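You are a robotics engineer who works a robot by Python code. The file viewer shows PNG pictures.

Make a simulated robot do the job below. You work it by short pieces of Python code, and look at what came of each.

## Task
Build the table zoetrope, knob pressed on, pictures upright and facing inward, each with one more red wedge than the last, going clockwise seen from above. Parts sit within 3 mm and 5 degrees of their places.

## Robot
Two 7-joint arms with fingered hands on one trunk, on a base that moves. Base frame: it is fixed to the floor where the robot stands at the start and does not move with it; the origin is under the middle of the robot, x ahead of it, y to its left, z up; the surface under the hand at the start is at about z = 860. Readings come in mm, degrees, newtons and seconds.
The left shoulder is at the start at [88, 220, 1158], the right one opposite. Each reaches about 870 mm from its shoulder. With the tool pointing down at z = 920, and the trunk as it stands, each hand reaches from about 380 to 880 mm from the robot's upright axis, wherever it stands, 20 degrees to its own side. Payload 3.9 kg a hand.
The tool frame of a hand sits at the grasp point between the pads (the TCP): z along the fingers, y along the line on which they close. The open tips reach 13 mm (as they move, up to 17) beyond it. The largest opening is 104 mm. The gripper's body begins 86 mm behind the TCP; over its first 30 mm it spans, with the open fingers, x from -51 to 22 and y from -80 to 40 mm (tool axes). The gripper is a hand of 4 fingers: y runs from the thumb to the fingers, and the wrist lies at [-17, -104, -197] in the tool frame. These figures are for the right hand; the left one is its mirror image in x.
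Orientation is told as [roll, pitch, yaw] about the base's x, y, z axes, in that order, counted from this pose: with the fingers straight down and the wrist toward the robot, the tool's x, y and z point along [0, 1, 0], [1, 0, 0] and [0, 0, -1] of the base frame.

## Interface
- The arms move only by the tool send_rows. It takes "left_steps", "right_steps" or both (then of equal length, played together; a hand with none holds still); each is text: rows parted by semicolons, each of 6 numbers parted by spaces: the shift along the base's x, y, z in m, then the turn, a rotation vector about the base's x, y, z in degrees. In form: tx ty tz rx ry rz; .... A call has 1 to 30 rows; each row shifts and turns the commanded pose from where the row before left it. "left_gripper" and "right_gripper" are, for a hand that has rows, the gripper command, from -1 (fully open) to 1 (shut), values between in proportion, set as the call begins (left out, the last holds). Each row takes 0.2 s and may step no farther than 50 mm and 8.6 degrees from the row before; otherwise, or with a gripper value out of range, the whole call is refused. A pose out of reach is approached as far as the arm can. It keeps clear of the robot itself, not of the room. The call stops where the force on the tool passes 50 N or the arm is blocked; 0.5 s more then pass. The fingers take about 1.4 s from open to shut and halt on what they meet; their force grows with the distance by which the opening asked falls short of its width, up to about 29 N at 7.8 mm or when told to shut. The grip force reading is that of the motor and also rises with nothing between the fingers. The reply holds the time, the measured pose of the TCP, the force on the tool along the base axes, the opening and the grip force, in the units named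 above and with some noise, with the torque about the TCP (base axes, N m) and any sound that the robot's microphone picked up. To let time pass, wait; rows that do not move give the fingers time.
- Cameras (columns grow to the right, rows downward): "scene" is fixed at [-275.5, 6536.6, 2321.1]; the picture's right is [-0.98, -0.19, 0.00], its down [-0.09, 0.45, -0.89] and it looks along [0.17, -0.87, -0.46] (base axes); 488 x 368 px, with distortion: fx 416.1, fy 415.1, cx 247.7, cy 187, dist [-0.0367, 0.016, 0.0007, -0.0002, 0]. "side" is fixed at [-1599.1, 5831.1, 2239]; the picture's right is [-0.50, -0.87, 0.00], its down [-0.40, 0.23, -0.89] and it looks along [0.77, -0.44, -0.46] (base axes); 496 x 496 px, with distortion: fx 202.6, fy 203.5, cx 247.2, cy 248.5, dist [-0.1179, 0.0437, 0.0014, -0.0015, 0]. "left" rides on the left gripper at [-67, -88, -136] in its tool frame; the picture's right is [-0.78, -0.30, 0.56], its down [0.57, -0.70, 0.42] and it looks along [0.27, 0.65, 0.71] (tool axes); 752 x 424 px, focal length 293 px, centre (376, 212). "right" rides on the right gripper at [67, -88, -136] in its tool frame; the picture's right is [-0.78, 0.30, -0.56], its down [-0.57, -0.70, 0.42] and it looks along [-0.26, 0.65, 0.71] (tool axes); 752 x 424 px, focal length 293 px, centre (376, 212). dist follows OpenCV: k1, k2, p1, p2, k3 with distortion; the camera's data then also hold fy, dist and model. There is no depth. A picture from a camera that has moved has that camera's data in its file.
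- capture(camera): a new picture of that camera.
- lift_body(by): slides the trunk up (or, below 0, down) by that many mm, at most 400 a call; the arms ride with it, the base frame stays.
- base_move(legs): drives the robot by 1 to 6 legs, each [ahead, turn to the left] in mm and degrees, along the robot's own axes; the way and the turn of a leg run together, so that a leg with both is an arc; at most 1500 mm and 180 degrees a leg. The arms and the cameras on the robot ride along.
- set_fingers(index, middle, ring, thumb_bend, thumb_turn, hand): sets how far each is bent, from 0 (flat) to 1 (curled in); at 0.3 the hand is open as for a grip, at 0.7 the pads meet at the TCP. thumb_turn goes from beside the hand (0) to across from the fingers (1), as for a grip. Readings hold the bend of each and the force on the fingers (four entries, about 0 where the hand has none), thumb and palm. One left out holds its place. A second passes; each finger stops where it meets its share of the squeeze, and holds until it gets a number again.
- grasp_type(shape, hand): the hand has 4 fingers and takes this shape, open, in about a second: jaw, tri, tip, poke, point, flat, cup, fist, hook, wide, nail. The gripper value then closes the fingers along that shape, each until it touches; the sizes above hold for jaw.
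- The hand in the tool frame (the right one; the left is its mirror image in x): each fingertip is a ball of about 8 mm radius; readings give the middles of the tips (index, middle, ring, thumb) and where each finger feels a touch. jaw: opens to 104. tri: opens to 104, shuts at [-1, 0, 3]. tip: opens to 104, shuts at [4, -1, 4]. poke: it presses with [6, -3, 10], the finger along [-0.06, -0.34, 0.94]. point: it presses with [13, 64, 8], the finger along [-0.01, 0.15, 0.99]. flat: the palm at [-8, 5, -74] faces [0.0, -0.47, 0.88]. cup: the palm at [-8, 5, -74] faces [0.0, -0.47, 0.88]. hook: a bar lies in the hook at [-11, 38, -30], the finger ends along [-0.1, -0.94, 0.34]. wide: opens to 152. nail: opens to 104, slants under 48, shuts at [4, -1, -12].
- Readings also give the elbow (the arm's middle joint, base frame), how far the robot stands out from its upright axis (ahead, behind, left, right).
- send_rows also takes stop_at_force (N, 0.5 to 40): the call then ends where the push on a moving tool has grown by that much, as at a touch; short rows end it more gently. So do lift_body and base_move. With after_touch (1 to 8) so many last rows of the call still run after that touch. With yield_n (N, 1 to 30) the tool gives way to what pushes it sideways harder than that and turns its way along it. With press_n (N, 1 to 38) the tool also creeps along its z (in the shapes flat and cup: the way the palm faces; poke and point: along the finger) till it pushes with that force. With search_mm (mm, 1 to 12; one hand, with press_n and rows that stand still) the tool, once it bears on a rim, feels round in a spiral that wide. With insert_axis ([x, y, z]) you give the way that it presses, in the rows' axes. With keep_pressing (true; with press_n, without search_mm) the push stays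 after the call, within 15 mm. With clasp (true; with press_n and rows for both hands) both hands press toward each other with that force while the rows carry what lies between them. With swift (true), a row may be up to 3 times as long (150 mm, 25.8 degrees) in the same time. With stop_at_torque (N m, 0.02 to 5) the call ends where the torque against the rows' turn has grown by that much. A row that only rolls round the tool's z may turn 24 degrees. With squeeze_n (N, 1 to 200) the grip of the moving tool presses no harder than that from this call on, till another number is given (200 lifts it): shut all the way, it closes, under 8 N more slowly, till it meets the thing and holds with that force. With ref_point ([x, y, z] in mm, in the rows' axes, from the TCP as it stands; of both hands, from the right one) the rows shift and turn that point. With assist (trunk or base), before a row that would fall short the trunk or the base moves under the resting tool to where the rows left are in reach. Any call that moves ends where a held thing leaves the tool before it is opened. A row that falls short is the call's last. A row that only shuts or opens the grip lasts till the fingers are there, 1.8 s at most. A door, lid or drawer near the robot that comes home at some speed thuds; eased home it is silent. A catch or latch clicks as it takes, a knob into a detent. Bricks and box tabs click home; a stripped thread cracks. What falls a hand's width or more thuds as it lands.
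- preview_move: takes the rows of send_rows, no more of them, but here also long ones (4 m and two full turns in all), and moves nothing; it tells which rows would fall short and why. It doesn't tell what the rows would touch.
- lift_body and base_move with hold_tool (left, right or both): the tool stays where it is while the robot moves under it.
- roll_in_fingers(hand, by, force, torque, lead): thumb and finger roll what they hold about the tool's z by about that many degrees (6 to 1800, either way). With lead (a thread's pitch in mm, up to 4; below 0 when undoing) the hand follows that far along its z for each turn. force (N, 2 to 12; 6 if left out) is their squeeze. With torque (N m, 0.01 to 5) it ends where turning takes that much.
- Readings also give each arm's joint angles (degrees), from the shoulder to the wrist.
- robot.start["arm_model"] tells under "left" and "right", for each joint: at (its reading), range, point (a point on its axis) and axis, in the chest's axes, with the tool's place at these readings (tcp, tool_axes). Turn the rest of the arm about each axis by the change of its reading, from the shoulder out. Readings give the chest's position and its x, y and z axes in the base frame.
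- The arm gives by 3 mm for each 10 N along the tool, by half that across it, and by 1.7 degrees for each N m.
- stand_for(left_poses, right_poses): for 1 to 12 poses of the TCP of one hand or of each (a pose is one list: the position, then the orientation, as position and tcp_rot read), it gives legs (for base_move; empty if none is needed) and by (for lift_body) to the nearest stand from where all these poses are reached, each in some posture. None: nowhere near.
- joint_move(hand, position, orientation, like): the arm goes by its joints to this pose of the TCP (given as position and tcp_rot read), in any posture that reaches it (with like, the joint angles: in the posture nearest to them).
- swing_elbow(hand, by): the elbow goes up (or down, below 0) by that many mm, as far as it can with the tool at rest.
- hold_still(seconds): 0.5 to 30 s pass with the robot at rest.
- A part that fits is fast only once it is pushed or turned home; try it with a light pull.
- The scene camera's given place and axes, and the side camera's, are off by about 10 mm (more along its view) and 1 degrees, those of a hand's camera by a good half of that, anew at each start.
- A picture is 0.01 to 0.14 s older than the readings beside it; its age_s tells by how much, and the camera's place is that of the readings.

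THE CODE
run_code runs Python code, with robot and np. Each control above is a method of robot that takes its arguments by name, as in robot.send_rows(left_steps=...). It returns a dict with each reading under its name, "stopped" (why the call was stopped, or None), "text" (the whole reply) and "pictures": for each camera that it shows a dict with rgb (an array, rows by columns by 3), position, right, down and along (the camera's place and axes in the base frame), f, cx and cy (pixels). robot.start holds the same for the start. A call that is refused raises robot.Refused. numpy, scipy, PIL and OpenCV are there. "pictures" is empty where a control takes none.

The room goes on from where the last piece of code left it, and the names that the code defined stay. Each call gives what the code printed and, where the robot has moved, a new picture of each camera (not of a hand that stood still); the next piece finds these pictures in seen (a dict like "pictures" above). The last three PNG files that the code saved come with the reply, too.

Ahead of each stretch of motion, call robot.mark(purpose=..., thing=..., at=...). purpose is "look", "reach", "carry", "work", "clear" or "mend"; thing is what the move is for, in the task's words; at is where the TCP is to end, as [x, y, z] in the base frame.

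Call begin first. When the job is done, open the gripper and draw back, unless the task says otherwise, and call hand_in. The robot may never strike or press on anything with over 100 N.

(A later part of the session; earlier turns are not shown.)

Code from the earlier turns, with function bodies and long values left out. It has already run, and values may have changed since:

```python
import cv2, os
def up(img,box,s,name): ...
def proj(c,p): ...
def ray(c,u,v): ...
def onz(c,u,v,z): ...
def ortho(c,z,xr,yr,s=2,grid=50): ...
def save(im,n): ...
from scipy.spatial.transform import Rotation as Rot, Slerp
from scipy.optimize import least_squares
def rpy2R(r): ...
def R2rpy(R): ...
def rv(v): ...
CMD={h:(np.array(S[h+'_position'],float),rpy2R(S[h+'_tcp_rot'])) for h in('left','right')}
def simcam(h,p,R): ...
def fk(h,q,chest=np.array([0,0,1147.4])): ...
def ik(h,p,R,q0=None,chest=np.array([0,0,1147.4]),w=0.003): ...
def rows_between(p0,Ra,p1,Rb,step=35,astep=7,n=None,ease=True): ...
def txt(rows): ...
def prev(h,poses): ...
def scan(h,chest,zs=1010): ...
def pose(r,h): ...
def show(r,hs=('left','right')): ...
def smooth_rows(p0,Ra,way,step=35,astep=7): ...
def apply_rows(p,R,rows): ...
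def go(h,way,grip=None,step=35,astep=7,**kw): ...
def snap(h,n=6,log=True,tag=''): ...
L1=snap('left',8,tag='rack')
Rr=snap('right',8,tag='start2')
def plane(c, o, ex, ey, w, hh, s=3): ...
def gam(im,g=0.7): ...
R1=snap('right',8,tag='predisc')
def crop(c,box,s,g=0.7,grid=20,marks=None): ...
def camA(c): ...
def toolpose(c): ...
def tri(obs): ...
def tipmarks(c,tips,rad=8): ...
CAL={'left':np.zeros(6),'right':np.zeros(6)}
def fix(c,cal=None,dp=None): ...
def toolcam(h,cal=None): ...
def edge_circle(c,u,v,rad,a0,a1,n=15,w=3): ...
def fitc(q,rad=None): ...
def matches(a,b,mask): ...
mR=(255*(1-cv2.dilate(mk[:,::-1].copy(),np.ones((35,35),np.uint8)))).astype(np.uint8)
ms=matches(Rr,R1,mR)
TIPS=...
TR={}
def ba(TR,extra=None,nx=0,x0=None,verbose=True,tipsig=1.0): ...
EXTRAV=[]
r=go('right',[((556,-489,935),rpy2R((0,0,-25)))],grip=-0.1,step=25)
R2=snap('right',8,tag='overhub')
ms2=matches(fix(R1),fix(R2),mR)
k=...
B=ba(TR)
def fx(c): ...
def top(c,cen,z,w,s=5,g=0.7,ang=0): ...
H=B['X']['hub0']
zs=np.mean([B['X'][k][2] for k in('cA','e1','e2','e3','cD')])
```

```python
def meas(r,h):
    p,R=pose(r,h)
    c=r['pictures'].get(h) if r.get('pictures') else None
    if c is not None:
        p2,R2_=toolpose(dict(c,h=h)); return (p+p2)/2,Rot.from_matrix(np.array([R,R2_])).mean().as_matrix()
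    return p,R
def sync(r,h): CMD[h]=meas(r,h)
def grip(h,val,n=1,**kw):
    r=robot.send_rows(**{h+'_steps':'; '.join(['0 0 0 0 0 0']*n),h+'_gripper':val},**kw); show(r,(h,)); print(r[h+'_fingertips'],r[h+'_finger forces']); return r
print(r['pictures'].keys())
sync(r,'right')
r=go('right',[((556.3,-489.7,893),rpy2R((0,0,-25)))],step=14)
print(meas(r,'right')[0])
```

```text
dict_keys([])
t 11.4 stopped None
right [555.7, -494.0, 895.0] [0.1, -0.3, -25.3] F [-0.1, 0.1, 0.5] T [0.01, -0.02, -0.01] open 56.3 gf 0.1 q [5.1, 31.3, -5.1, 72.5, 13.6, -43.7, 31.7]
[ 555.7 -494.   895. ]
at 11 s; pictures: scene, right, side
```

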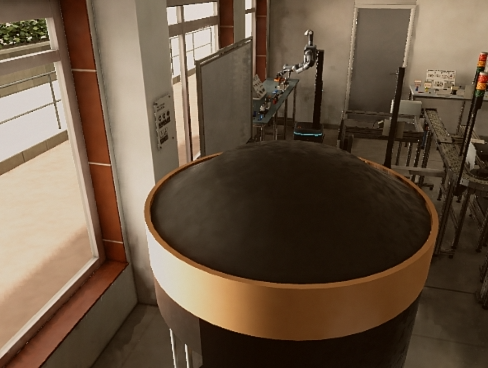

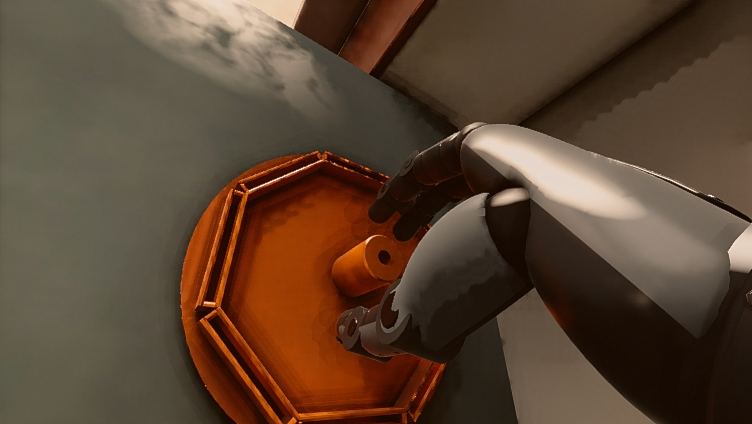

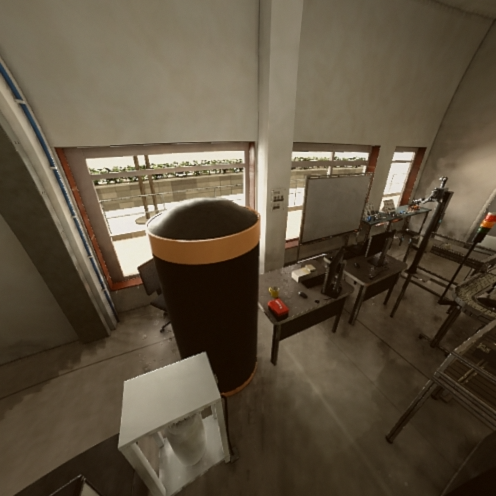

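```python
R3=snap('right',8,tag='athub'); R3['r']=r; p,R=toolpose(R3); print(p,R2rpy(R))
print(robot.preview_move(right_steps='0 0 0 0 0 0')['text'], [(p+R@np.array(t)).round(1) for t in r['right_fingertips']])
def blob(c,u,v,rad,dark=True):
    g=c['rgb'].astype(np.float32).mean(2)
    for it in range(4):
        Y,X=np.mgrid[:424,:752]; m=np.hypot(X-u,Y-v)<rad
        lo,hi=np.percentile(g[m],[8,80] if dark else [20,92]); w=np.clip(((hi-g) if dark else (g-lo))/(hi-lo),0,1); w=np.clip((w-.25)/.5,0,1)*m
        u,v=(w*X).sum()/w.sum(),(w*Y).sum()/w.sum()
    return u,v
print(blob(R3,384,257,11),blob(R2,358.8,276.3,10),blob(R1,309.6,304,8),blob(Rr,343.4,312,5),proj(fix(R3),H))
print({v['tag']:B['dp'][id(v)].round(2) for v in B['views']})
print(R.T@(H-p))
save(crop(R3,(180,140,460,424),3.8),'a.png')
```

```text
[ 554.4960851  -493.27974657  895.43848549] [  0.02621281  -0.17552555 -25.23660958]
every row is in reach
right fingertips at the last pose, as now bent (base frame): [[592.0, -498.0, 892.0], [583.0, -517.0, 892.0], [536.0, -516.0, 948.0], [522.0, -476.0, 893.0]] [array([ 591.8, -499.6,  892.6]), array([ 583. , -519.6,  891.6]), array([ 535.6, -517.8,  948.2]), array([ 521. , -477.9,  892.4])]
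(np.float64(384.1123628058839), np.float64(256.9347832504592)) (np.float64(358.7498121173959), np.float64(276.31675851630405)) (np.float64(309.75874219148955), np.float64(304.070713323478)) (np.float64(343.40396904111645), np.float64(312.1136898758852)) [383.71345263 255.27442855]
{'predisc': array([ 0.22, -0.05,  0.06,  0.01,  0.01,  0.01]), 'start2': array([-0.04,  0.01, -0.04, -0.01, -0.01, -0.02]), 'overhub': array([-0.17,  0.04, -0.02,  0.01,  0.  ,  0.01])}
[ 3.05974306  0.16698535 -8.87938364]
at 11 s; pictures: scene, side, a.png
```

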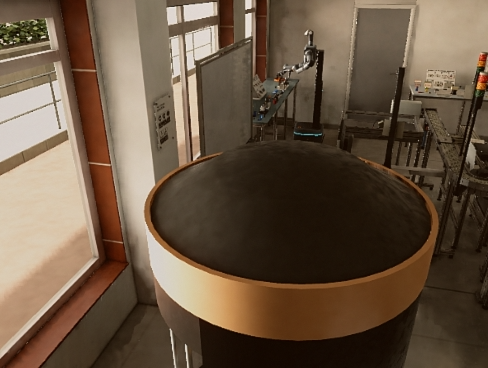

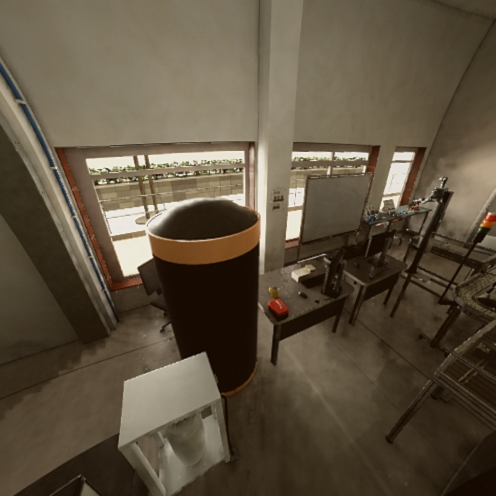

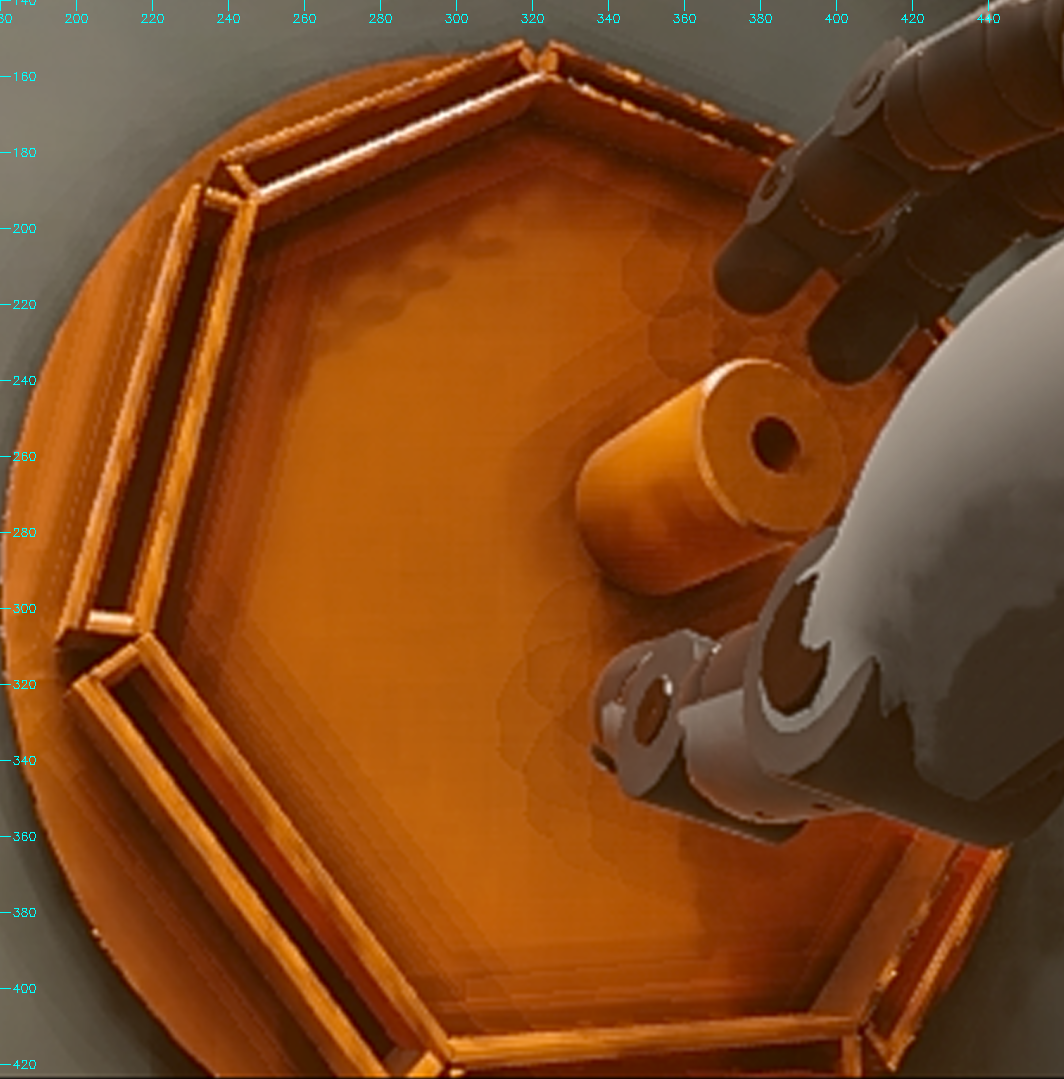

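```python
TR['hub0']=[(R1,309.76,304.07,.25),(Rr,343.4,312.1,.25),(R2,358.75,276.32,.25),(R3,384.1,256.9,.25)]
TR['cA'].append((R3,323.5,160.0,.7)); TR['e1'].append((R3,209,303.5,.6)); TR['e3'].append((R3,243,187.5,.6)); TR['cD'].append((R3,298.5,417,.7))
r=robot.send_rows(right_steps='0.001 0.0025 -0.0015 0 0 0; '+'; '.join(['0 0 0 0 0 0']*5),right_gripper=1)
show(r,('right',)); print(r['right_fingertips'],r['right_finger forces']); print(r['text'][-600:])
R4=snap('right',8,tag='hubheld'); R4['r']=r; p,R=toolpose(R4); print(p,R2rpy(R))
save(crop(R4,(180,140,460,424),3.8),'a.png')
```

```text
t 13.1 stopped None
right [556.1, -489.6, 894.2] [0.1, -0.4, -25.3] F [-0.4, 0.8, 0.2] T [0.02, 0.01, 0.0] open 22.6 gf 3.5 q [5.2, 30.8, -5.3, 72.3, 12.9, -43.5, 32.1]
[[7.6, 16.0, 4.1], [-11.0, 21.1, 4.2], [-30.2, -6.5, -52.8], [0.0, -20.9, 3.4]] [1.0, 0.1, 0.0, 0.1, 0.9, 0.0]
finger forces: [1.0, 0.1, 0.0, 0.1, 0.9, 0.0]
right_fingertips: [[7.6, 16.0, 4.1], [-11.0, 21.1, 4.2], [-30.2, -6.5, -52.8], [0.0, -20.9, 3.4]]
right_touch: [[3.4, 11.4, 3.9], -, -, [0.5, -13.1, 2.8]]
right_joint angles: [5.2, 30.8, -5.3, 72.3, 12.9, -43.5, 32.1]
right_elbow: [128.5, -368.1, 1170.7]
right joints allow a turn about the tool's z of: [90.0, -70.0]
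trunk travel left (down, up): [-870.0, 70.0]
robot x, y, heading: [-0.2, 0.8, 0.2]
stands out: [609.0, 235.0, 568.0, 547.0]
chest position: [0.4, 0.5, 1416.4]
chest axes: [[1.0, 0.0001, -0.0001], [-0.0001, 1.0, 0.0], [0.0001, 0.0, 1.0]]
[ 556.57586465 -490.19672079  893.53957096] [  0.03874954  -0.38031473 -25.2780787 ]
at 13 s; pictures: scene, right, side, a.png
```

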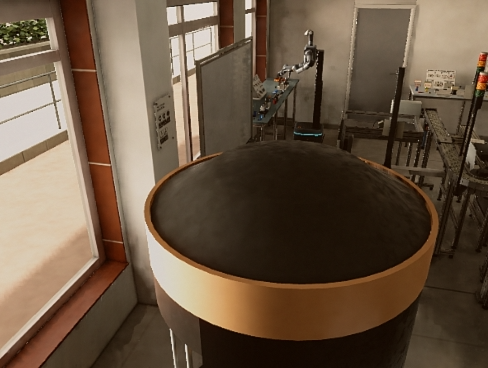

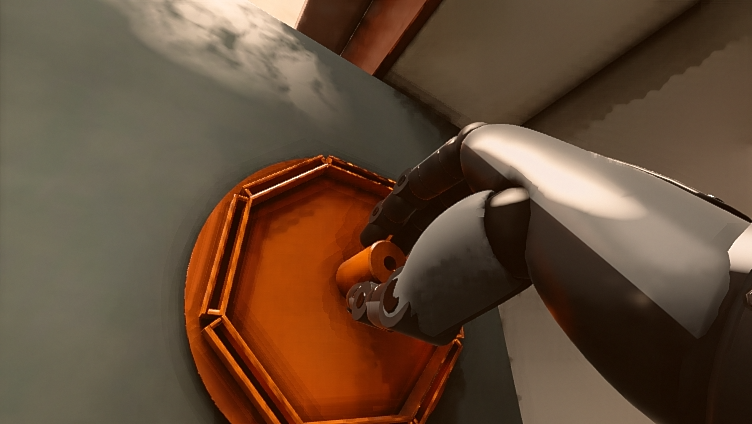

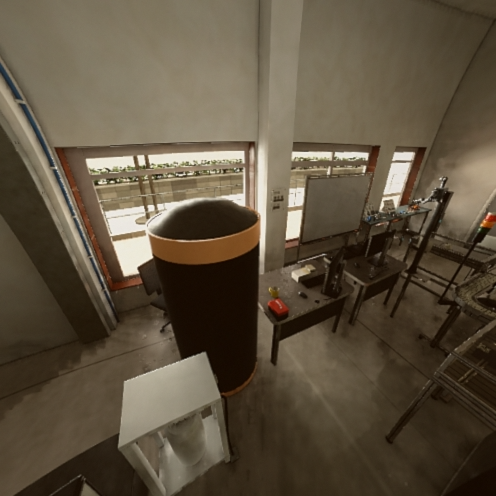

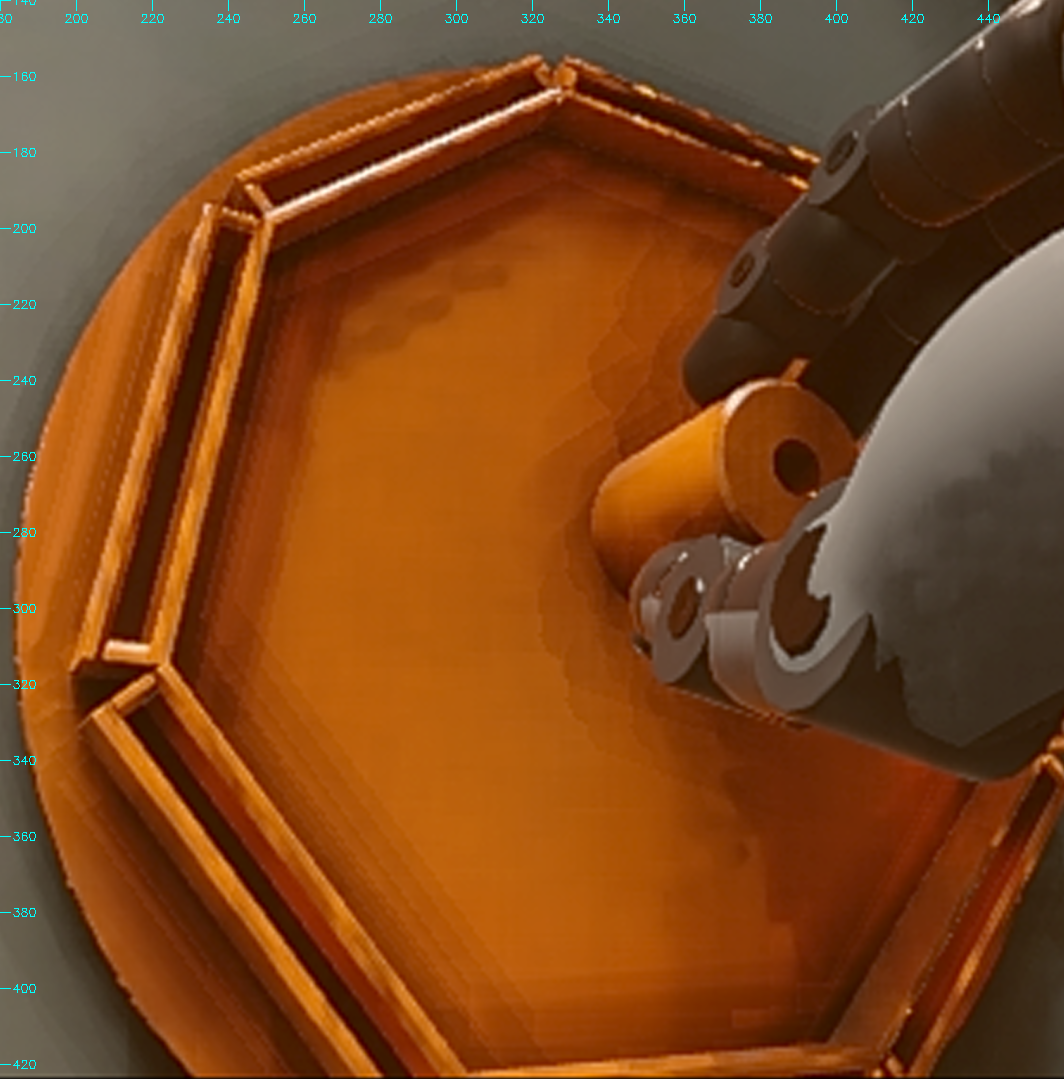

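```python
r=robot.hold_still(seconds=0.8); show(r,('right',)); print(r['right_fingertips'],r['right_finger forces'],r['right_touch'])
R4=snap('right',8,tag='hubheld2'); R4['r']=r; p,R=toolpose(R4); print(p,R2rpy(R))
save(crop(R4,(180,140,460,424),3.8),'a.png')
```

```text
t 13.9 stopped None
right [555.8, -489.8, 893.7] [0.1, -0.4, -25.3] F [-0.4, 0.2, 0.2] T [0.02, -0.03, 0.0] open 20.2 gf 20.2 q [5.2, 30.8, -5.3, 72.2, 12.8, -43.5, 32.1]
[[7.8, 15.5, 3.5], [-11.7, 17.4, 3.3], [-30.5, -7.4, -59.0], [-0.3, -18.2, 2.1]] [8.5, 8.1, 0.1, 0.0, 16.6, 0.1] [[5.0, 11.6, 4.7], [-9.0, 13.8, 2.1], None, [-0.2, -11.4, 1.8]]
[ 556.2756427  -490.3179416   893.05495083] [  0.03316504  -0.3860173  -25.28197366]
at 14 s; pictures: scene, side, a.png
```

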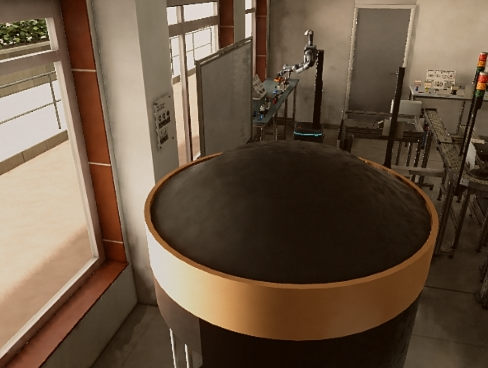

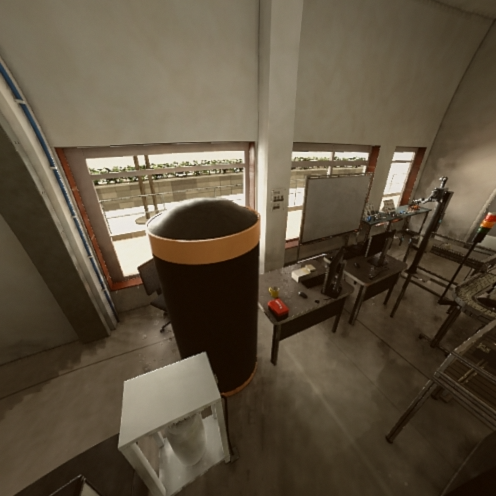

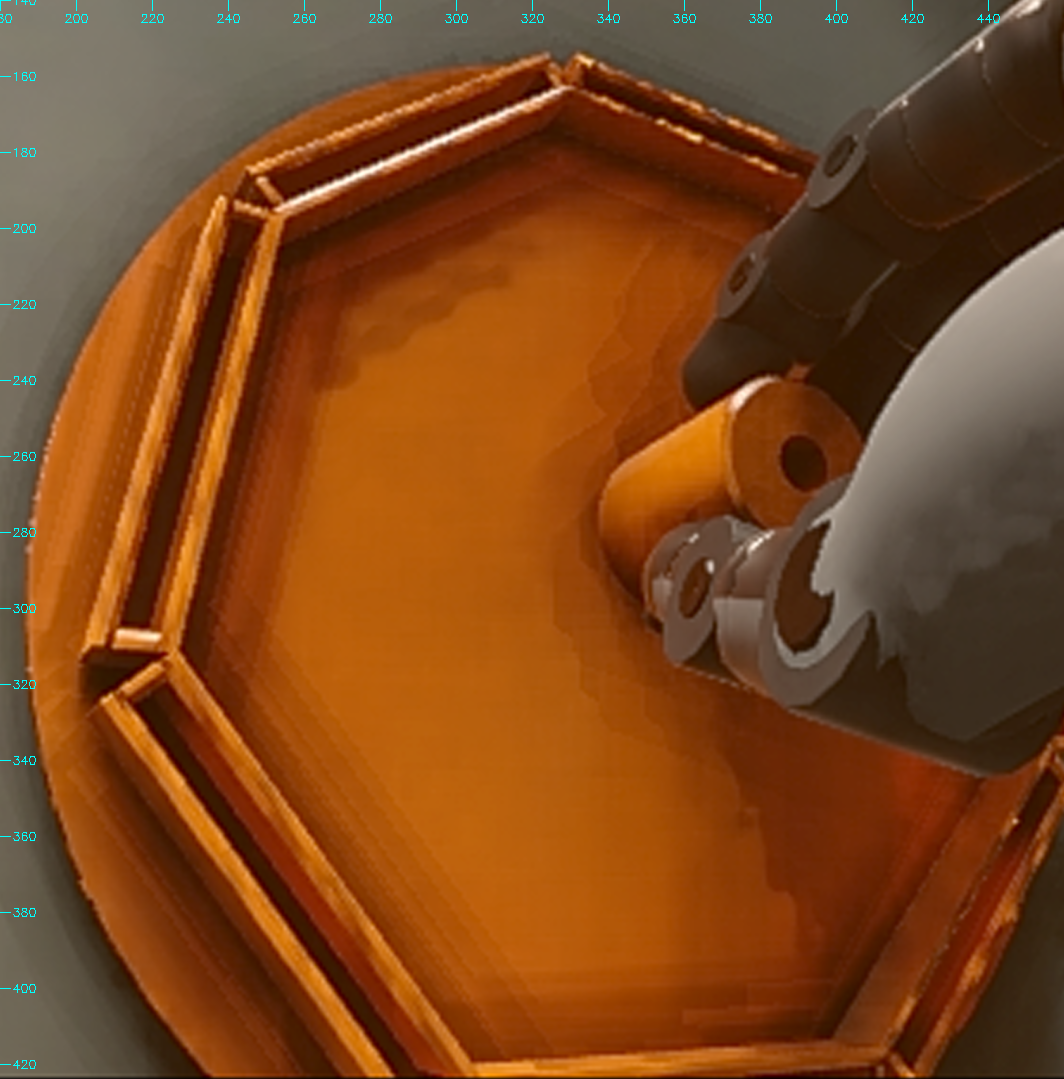

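```python
B=ba(TR); CAL['right']=B['cal']['right']
save(crop(Rr,(40,255,195,395),7,0.5),'a.png')
save(top(fx(Rr),(432,-243),866,150,6,0.5),'b.png')
save(crop(L1,(650,0,752,75),9,0.5),'c.png')
```

```text
left [0. 0. 0. 0. 0. 0.] +- [4.   4.   4.   0.45 0.45 0.45] None
right [ 0.48  2.99  0.6  -0.62  0.11 -0.38] +- [0.84 0.81 2.88 0.19 0.23 0.34] [[0.2, -0.1], [0.2, 0.2], [-0.4, 0.0]]
hub0 [ 555.8 -491.3  903.7] [1.4 1.7 2.2] [[-0.0, -0.0], [0.0, -0.0], [-0.0, -0.0], [0.0, 0.0]]
cA [ 632.3 -465.   876.7] [2.4 2.1 3.3] [[-0.1, 0.1], [-0.1, -0.1], [0.2, 0.0]]
e1 [ 531.4 -411.6  875.1] [2.  1.6 5.9] [[0.1, 0.2], [0.0, -0.1], [-0.1, -0.1]]
e2 [ 475.5 -514.5  879.9] [1.4 2.5 3.8] [[0.0, -0.2], [-0.0, 0.2]]
e3 [ 595.6 -417.1  874.8] [2.1 1.8 3.2] [[-0.6, -0.0], [1.0, 0.2], [0.0, -0.1]]
cD [ 485.1 -451.3  889. ] [1.6 2.1 4.6] [[0.3, 0.9], [-0.1, -0.5], [-0.3, -0.4]]
cost 17.0549613479486 55
at 14 s; pictures: a.png, b.png, c.png
```

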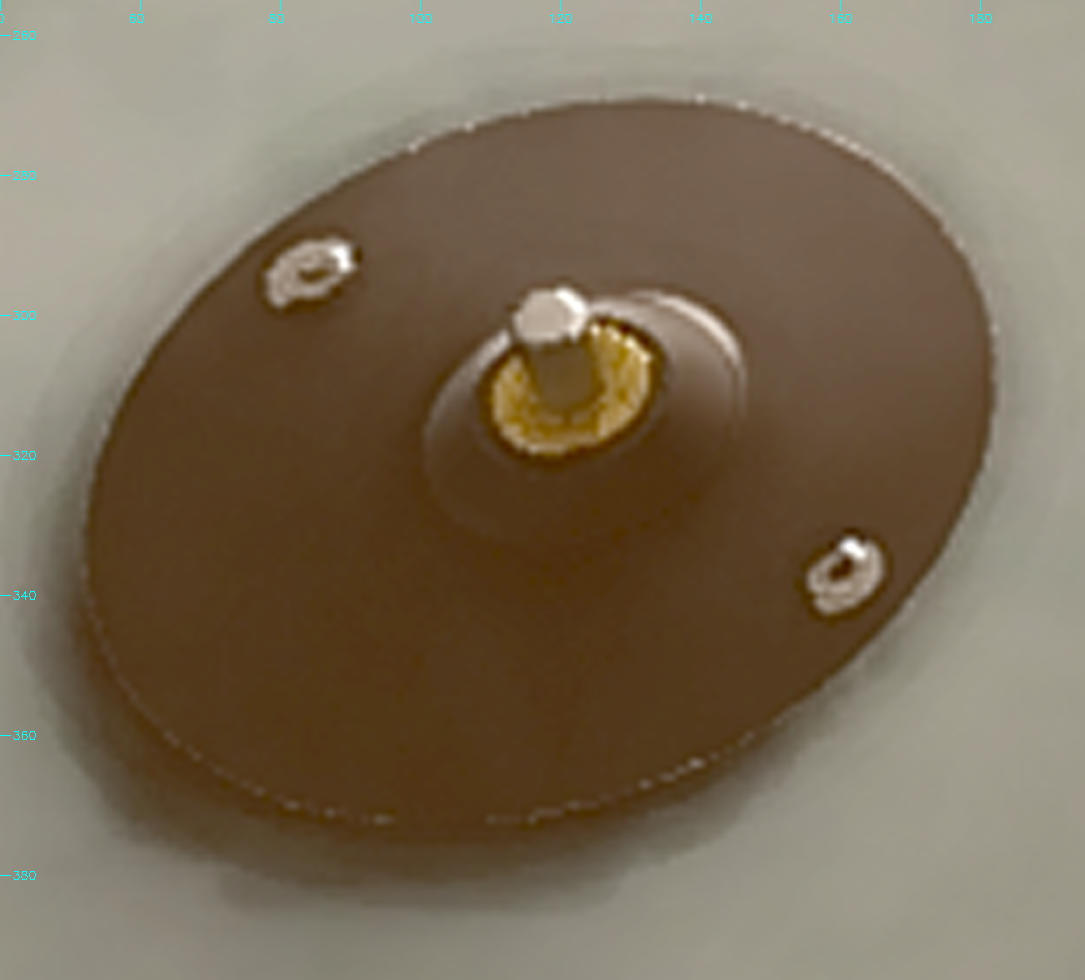

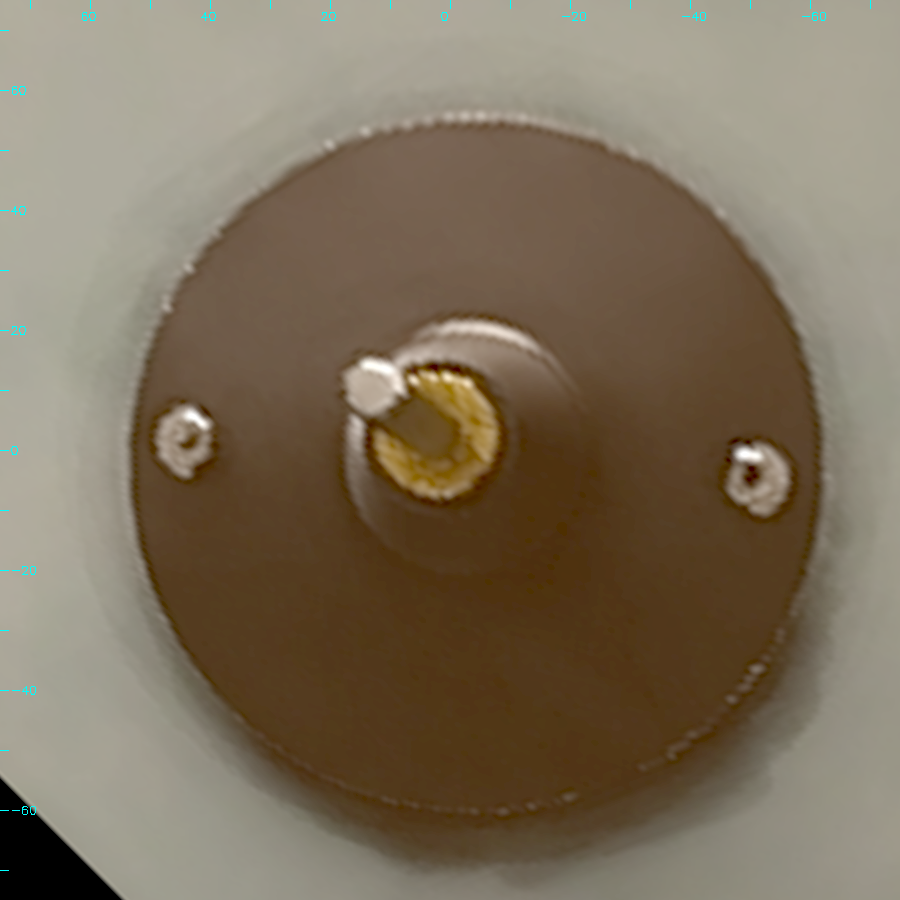

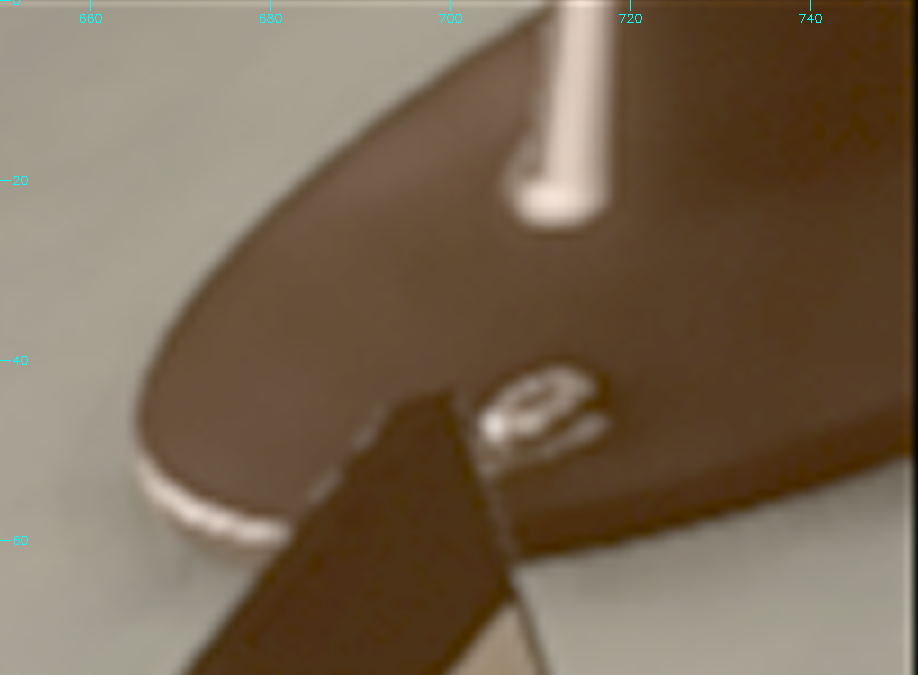

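```python
C0=np.array([429.7,-247.3]); sync(r,'right')
def slotp(th,z,C=None,a=78): 
    C=C0 if C is None else C
    return np.r_[C+a*np.array([np.cos(np.radians(th)),np.sin(np.radians(th))]),z]
def prev_long(h,poses):
    p,R=CMD[h]; rows=[]
    for a,Bm in poses:
        a=np.array(a,float); rows+=rows_between(p,R,a,Bm,n=1); p,R=a,Bm
    t=robot.preview_move(**{h+'_steps':txt(rows)})['text'].split('\n')[0]
    return t
for th in (-135,-125,-113,-100,-90,157,180,190,202,225):
    ways=[((430,-250,1100),rpy2R((0,0,0))),((420,60,1100),rpy2R((0,0,-3))),((420,60,970),rpy2R((0,0,-3))),((420,60,1120),rpy2R((0,0,-3)))]
    a=np.array([420,60,1120.]); b=slotp(th,1120)
    for k in (1,2,3,4): ways.append((a+(b-a)*k/4,rpy2R((0,0,-3+(th+3)*k/4))))
    ways.append((slotp(th,1000),rpy2R((0,0,th))))
    print(th,prev_long('right',ways))
```

```text
-135 right hand would fall short: row 7, 8, 9 (row 7: joint 6, 7 at its end (1 is at the shoulder); short by 83.0 mm and 31.0 degrees; another posture of the arm reaches the last pose; with assist the robot looks for a place from which the rows are in reach)
-125 right hand would fall short: row 7, 8, 9 (row 7: joint 6, 7 at its end (1 is at the shoulder); short by 44.0 mm and 16.0 degrees; another posture of the arm reaches the last pose; with assist the robot looks for a place from which the rows are in reach)
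-113 right hand would fall short: row 8, 9 (row 8: joint 6, 7 at its end (1 is at the shoulder); short by 66.0 mm and 20.0 degrees; another posture of the arm reaches the last pose; with assist the robot looks for a place from which the rows are in reach)
-100 every row is in reach
-90 every row is in reach
157 every row is in reach
180 every row is in reach
190 every row is in reach
202 every row is in reach
225 every row is in reach
at 14 s; pictures: scene, side
```

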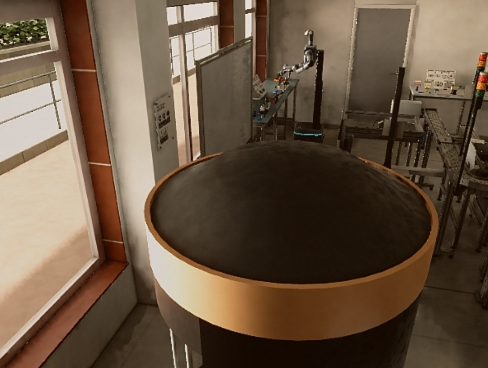

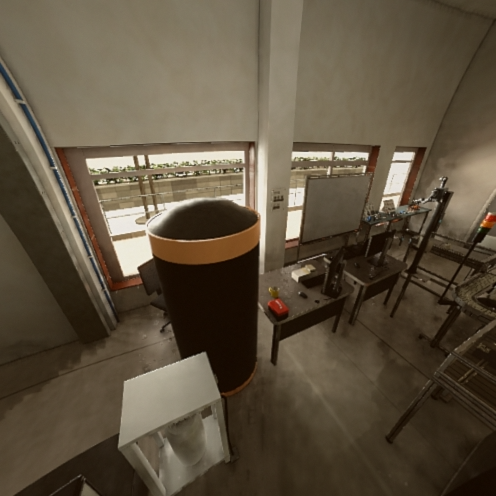

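```python
robot.mark(purpose='carry',thing='drum disc onto the spindle',at=[430,-247,945])
Rd=rpy2R((0,0,-25))
CMD['right']=(np.array([556,-489.3,894.]),rpy2R((0,0,-25)))
r=go('right',[((556,-489,906),Rd),((550,-478,950),Rd),((520,-430,1010),Rd),((470,-350,1035),Rd)],step=28)
r=robot.hold_still(seconds=0.5); show(r,('right',)); print(r['right_fingertips'],r['right_finger forces'],r['right_touch'])
R5=snap('right',8,tag='carry'); R5['r']=r; p,R=toolpose(R5); print(p,R2rpy(R))
save(crop(R5,(0,140,460,424),2.8,0.6),'a.png')
```

```text
t 16.5 stopped None
right [470.2, -349.9, 1034.0] [0.1, -0.4, -25.3] F [-0.3, -0.8, -2.4] T [0.01, -0.01, 0.03] open 16.6 gf 28.7 q [-13.3, 27.8, -8.2, 121.4, 0.7, -74.1, 43.5]
t 17.0 stopped None
right [470.3, -350.1, 1034.2] [0.1, -0.3, -25.3] F [0.2, 0.5, -0.7] T [-0.04, -0.02, -0.01] open 16.6 gf 29.3 q [-13.2, 27.8, -8.1, 121.4, 0.8, -74.1, 43.4]
[[8.4, 14.7, 4.7], [-10.4, 17.4, 3.8], [-30.4, -5.1, -63.5], [-0.3, -18.2, 2.1]] [13.4, 14.7, 0.0, 0.0, 26.8, 0.1] [[5.3, 9.9, 3.8], [-9.0, 13.8, 3.2], None, [0.2, -11.7, 2.8]]
[ 469.3506082 -351.2474248 1033.676203 ] [  0.12601745  -0.27604953 -25.2147015 ]
at 17 s; pictures: scene, right, side, a.png
```

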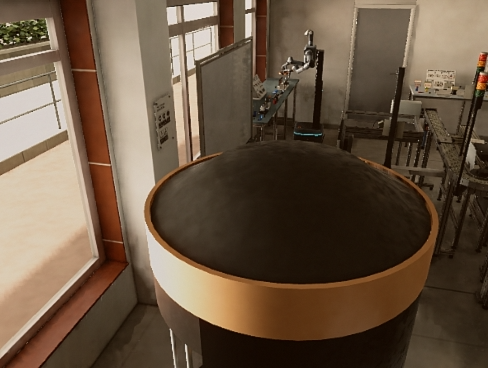

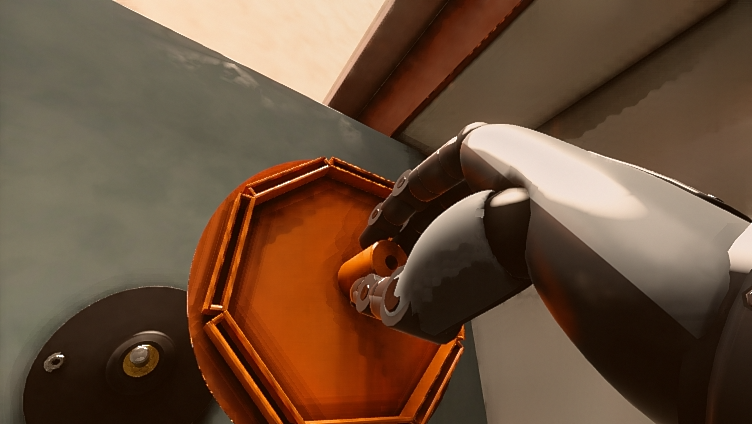

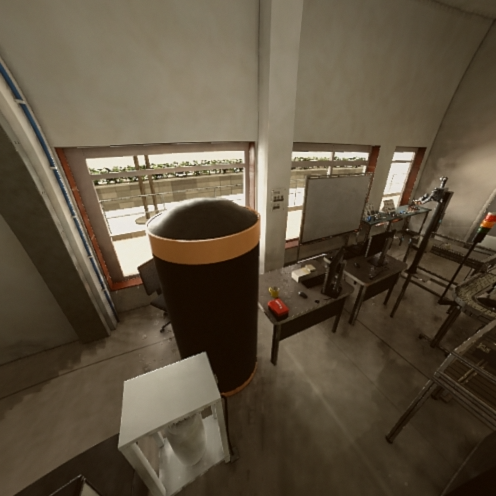

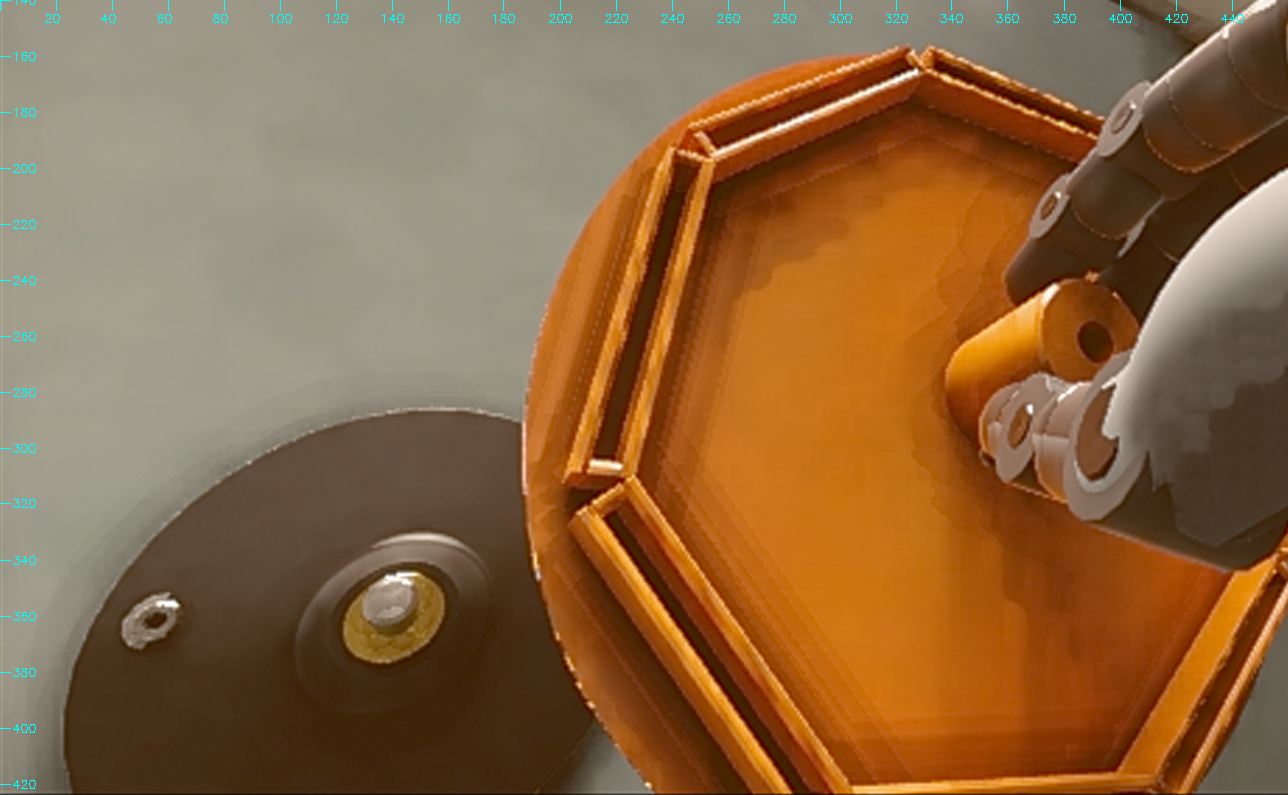

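```python
def merge(c,poses):
    p,R=toolpose(c); pm=np.mean([p]+[np.array(q,float) for q in poses],0); c['position']=c['position']+(pm-p); return c
merge(R5,[[470.2,-349.9,1034.0],[470.3,-350.1,1034.2]])
merge(R1,[[556.7,-479.1,1032.8]]); merge(R2,[[555.9,-486.7,931.6]]); merge(R3,[[555.7,-494,895.]]); merge(Rr,[[474.2,-378.9,1198.4]]); merge(R4,[[555.8,-489.8,893.7],[556.1,-489.6,894.2]]); merge(L1,[[384.4,183.4,1064.6]])
save(crop(R5,(110,328,175,388),14,0.6,5),'a.png')
save(crop(Rr,(100,288,148,328),18,0.6,5),'b.png')
print(blob(R5,390.7,262,10),blob(R4,391,261.5,10), blob(R5,56,361,4),blob(Rr,84.5,294,2.5))
```

```text
(np.float64(391.5061739613447), np.float64(260.90693645691493)) (np.float64(392.02315542136245), np.float64(261.0683733874616)) (np.float64(55.43425452352204), np.float64(361.48808301487674)) (np.float64(84.83992958695707), np.float64(294.33053889905983))
at 17 s; pictures: a.png, b.png
```

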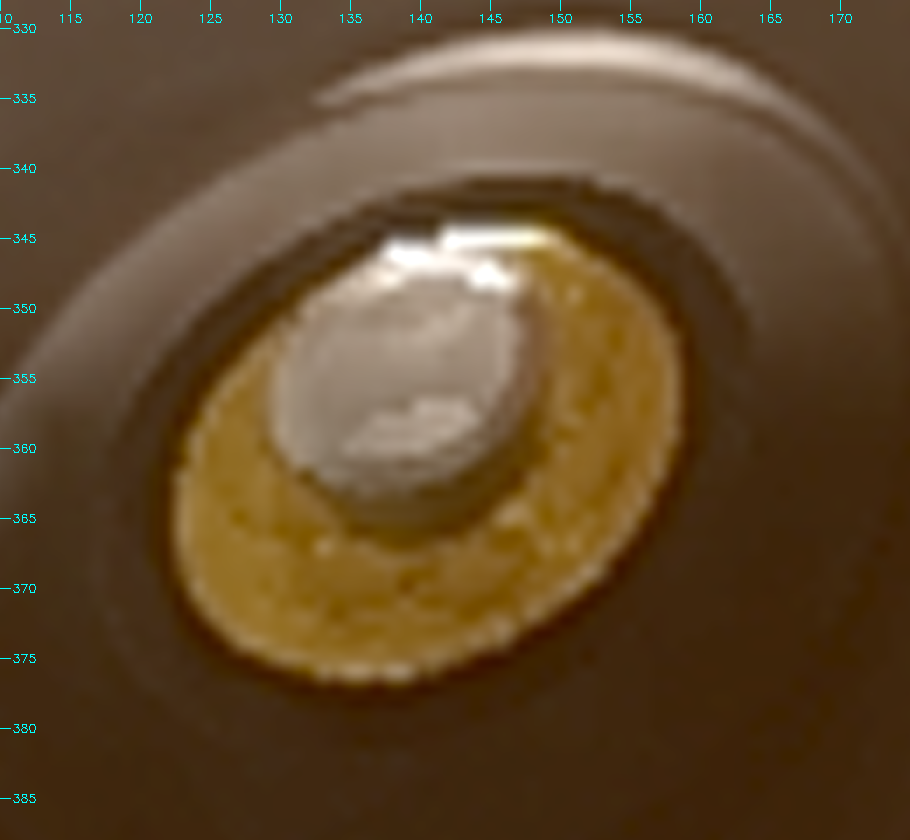

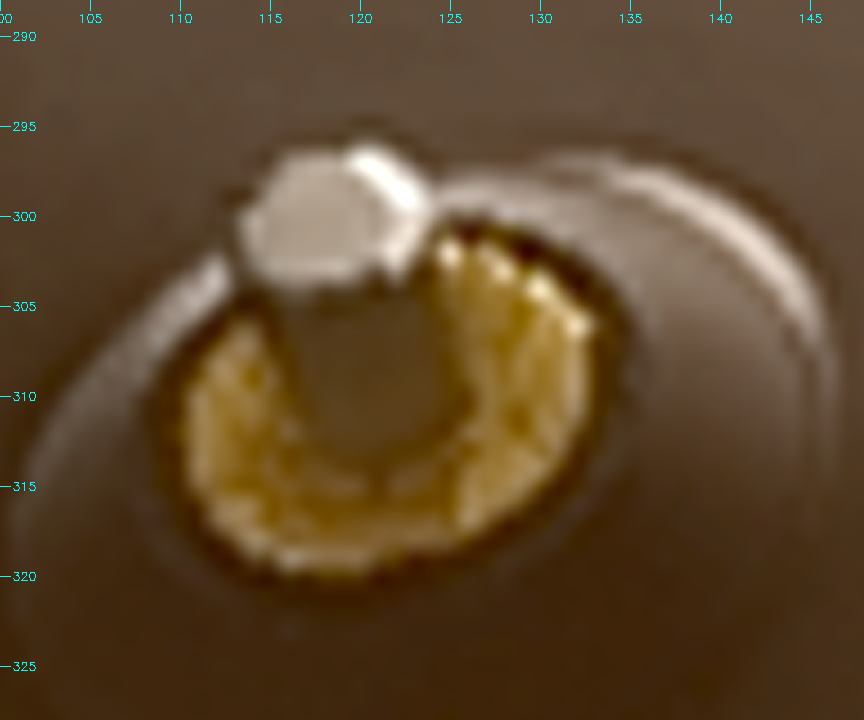

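```python
TR.pop('cD',None)
TR['spin']=[(R5,139.2,354.5,.4),(Rr,118.6,300.0,.4)]
TR['wash']=[(R5,140.7,360.2,.4),(Rr,121.5,309.7,.4)]
TR['screwL']=[(R5,55.4,361.5,.8),(Rr,84.8,294.3,.8)]
def addsift(a,b,mask_a,cond,base,tol=1.5):
    k=0
    for m in matches(fx(a),fx(b),mask_a):
        if np.abs(m[3]).max()<tol and cond(m[2]): TR['s%d'%(base+k)]=[(a,*m[0],.7),(b,*m[1],.7)]; k+=1
    print('added',k)
addsift(Rr,R5,mR,lambda X:X[2]<300 or (845<X[2]<870 and X[0]>660),200)
def ex1(e,cam,X,D): return np.r_[(X['spin'][:2]-X['wash'][:2])/0.1]
B=ba(TR,ex1); CAL['right']=B['cal']['right']
tc=toolcam('right'); d=ray(tc,391.3,261.2)
for zt in(-9,-10.3,-11.5): print(tc['position']+d*(zt-tc['position'][2])/d[2])
print({v['tag']:B['dp'][id(v)].round(2) for v in B['views']})
```

```text
added 21
left [0. 0. 0. 0. 0. 0.] +- [4.   4.   4.   0.45 0.45 0.45] None
right [ 0.85  3.13  2.18 -0.56  0.02 -0.6 ] +- [0.68 0.67 2.51 0.15 0.15 0.24] [[0.2, 0.0], [0.3, 0.6], [-0.1, 0.2]]
hub0 [ 556.9 -492.2  902.3] [1.2 1.5 2. ] [[-0.1, 0.0], [0.2, -0.0], [0.1, -0.0], [-0.1, 0.0]]
cA [ 633.3 -465.7  875. ] [2.2 1.9 3.2] [[-0.1, 0.0], [-0.1, -0.1], [0.1, 0.0]]
e1 [ 532.2 -412.7  873.3] [1.6 1.6 6. ] [[0.1, 0.2], [0.0, -0.1], [-0.2, -0.1]]
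e2 [ 476.6 -516.3  877.6] [1.2 2.5 3.7] [[0.0, -0.1], [-0.0, 0.2]]
e3 [ 596.5 -418.   873.1] [1.8 1.6 3. ] [[-0.6, -0.0], [1.0, 0.2], [-0.0, -0.1]]
spin [ 430.1 -248.9  964.3] [1.5 1.6 3.7] [[0.1, -0.1], [-0.5, 0.2]]
wash [ 430.1 -248.8  912.4] [1.5 1.6 4.5] [[-0.0, -0.1], [0.1, 0.0]]
screwL [ 433.2 -201.7  866. ] [ 1.9  3.4 14.9] [[-0.1, 0.2], [0.4, -0.1]]
cost 24.488100816168593 78
[-2.70880532  0.35868552 -9.        ]
[ -2.00879236  -0.56570038 -10.3       ]
[ -1.36262655  -1.41897967 -11.5       ]
{'predisc': array([-0.25, -0.07, -0.06, -0.  ,  0.02,  0.  ]), 'start2': array([-0.26,  0.32,  0.17,  0.01, -0.01,  0.01]), 'overhub': array([-0.01, -0.27,  0.09,  0.  ,  0.  ,  0.02]), 'athub': array([ 0.11,  0.49, -0.13,  0.  , -0.  , -0.01]), 'carry': array([ 0.45, -0.45, -0.07, -0.01, -0.  , -0.02])}
at 17 s; pictures: none, as the robot has not moved
```

```python
g4=cv2.cvtColor(R4['rgb'],cv2.COLOR_RGB2GRAY); g5=cv2.cvtColor(R5['rgb'],cv2.COLOR_RGB2GRAY)
def nrm(g):
    g=g.astype(np.float32); g=np.log(g+8); g=g-cv2.GaussianBlur(g,(0,0),4); return np.clip(128+g*120,0,255).astype(np.uint8)
p0=np.array([[329.7,161],[249,193],[218,314],[304,417],[414,417],[391.3,261.2]],np.float32)
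p1,st,er=cv2.calcOpticalFlowPyrLK(nrm(g4),nrm(g5),p0,None,winSize=(17,17),maxLevel=1); print((p1-p0).round(2))
p4,Rt4=toolpose(R4); c4=fix(R4)
Xt=np.array([Rt4.T@(onz(c4,*q,z)-p4) for q,z in zip(p0,[876]*5+[902.3])]); print(Xt.round(1))
s=least_squares(lambda x:np.r_[(proj(tc,Xt@rv(x[3:]).T+x[:3])-p1).ravel(),x[:3]/1.5],np.zeros(6),loss='soft_l1',f_scale=.5); print(s.x.round(2),s.fun.round(1))
ax=rv(s.x[3:])@(Rt4.T@[0,0,-1.]); topT=rv(s.x[3:])@Xt[5]+s.x[:3]; print('axis in tool',ax.round(4),'top',topT.round(1),'bottom',(topT+43*ax).round(1))
```

```text
[[ 0.05  1.59]
 [ 0.89  0.29]
 [-0.15 -1.39]
 [-0.35  0.7 ]
 [-0.38  0.97]
 [-0.25  0.22]]
[[ 54.4  59.7  18.1]
 [ 80.7   1.8  17.7]
 [ 57.1 -58.1  17.3]
 [  0.5 -78.6  17.1]
 [-60.8 -58.   17.2]
 [ -2.9   0.6  -8.6]]
[-0.22  0.08  0.54  0.98  0.09  0.49] [-0.  -0.  -0.3 -0.3  0.1  0.3 -0.1 -0.4  0.1  0.4  0.1  0.  -0.1  0.1
  0.4]
axis in tool [ 0.0012 -0.0238  0.9997] top [-3.1  0.8 -8.1] bottom [-3.1 -0.2 34.9]
at 17 s; pictures: none, as the robot has not moved
```

```python
def align(R,a_tool,target=np.array([0,0,-1.])):
    a=R@a_tool; w=np.cross(a,target); return Rot.from_rotvec(w/np.linalg.norm(w)*np.arcsin(np.linalg.norm(w))).as_matrix()@R
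Rt=align(rpy2R((0,0,-25)),ax); print(R2rpy(Rt))
bot=topT+43*ax; SP=B['X']['spin'].copy()
tgt=SP+[0,0,7]-Rt@bot; print(tgt)
def go2(h,way,grip=None,step=35,astep=7,hold=0,**kw):
    rows=smooth_rows(*CMD[h],way,step,astep)+[np.zeros(6)]*hold
    a={h+'_steps':txt(rows)}
    if grip is not None: a[h+'_gripper']=grip
    r=robot.send_rows(**a,**kw)
    if r['stopped'] is None and 'press_n' not in kw: CMD[h]=apply_rows(*CMD[h],rows)
    else: CMD[h]=pose(r,h)
    show(r,(h,)); return r
r=go2('right',[(tgt+[4,-10,22],Rt),(tgt+[0,0,6],Rt),(tgt,Rt)],step=28,hold=2)
R6=snap('right',4,tag='overspindle'); merge(R6,[r['right_position']]); p,R=toolpose(R6); print(p,R2rpy(R),'bore bottom',p+R@bot,'axis',R@ax)
```

```text
[ -0.0680592   -1.36625209 -24.99918851]
[ 430.88179021 -245.75653964 1006.19518314]
t 18.6 stopped None
right [429.8, -245.6, 1006.7] [0.1, -1.2, -25.3] F [-0.3, -0.1, -0.6] T [0.03, 0.0, 0.01] open 16.6 gf 28.8 q [-18.5, 21.0, -24.6, 124.2, -18.8, -74.9, 53.9]
[ 429.92242667 -245.67498977 1006.6368603 ] [ -0.04148366  -1.1102883  -25.22172581] bore bottom [ 429.01081549 -248.68904191  971.74613908] axis [-0.00384391  0.00232315 -0.99998991]
at 19 s; pictures: scene, right, side
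```

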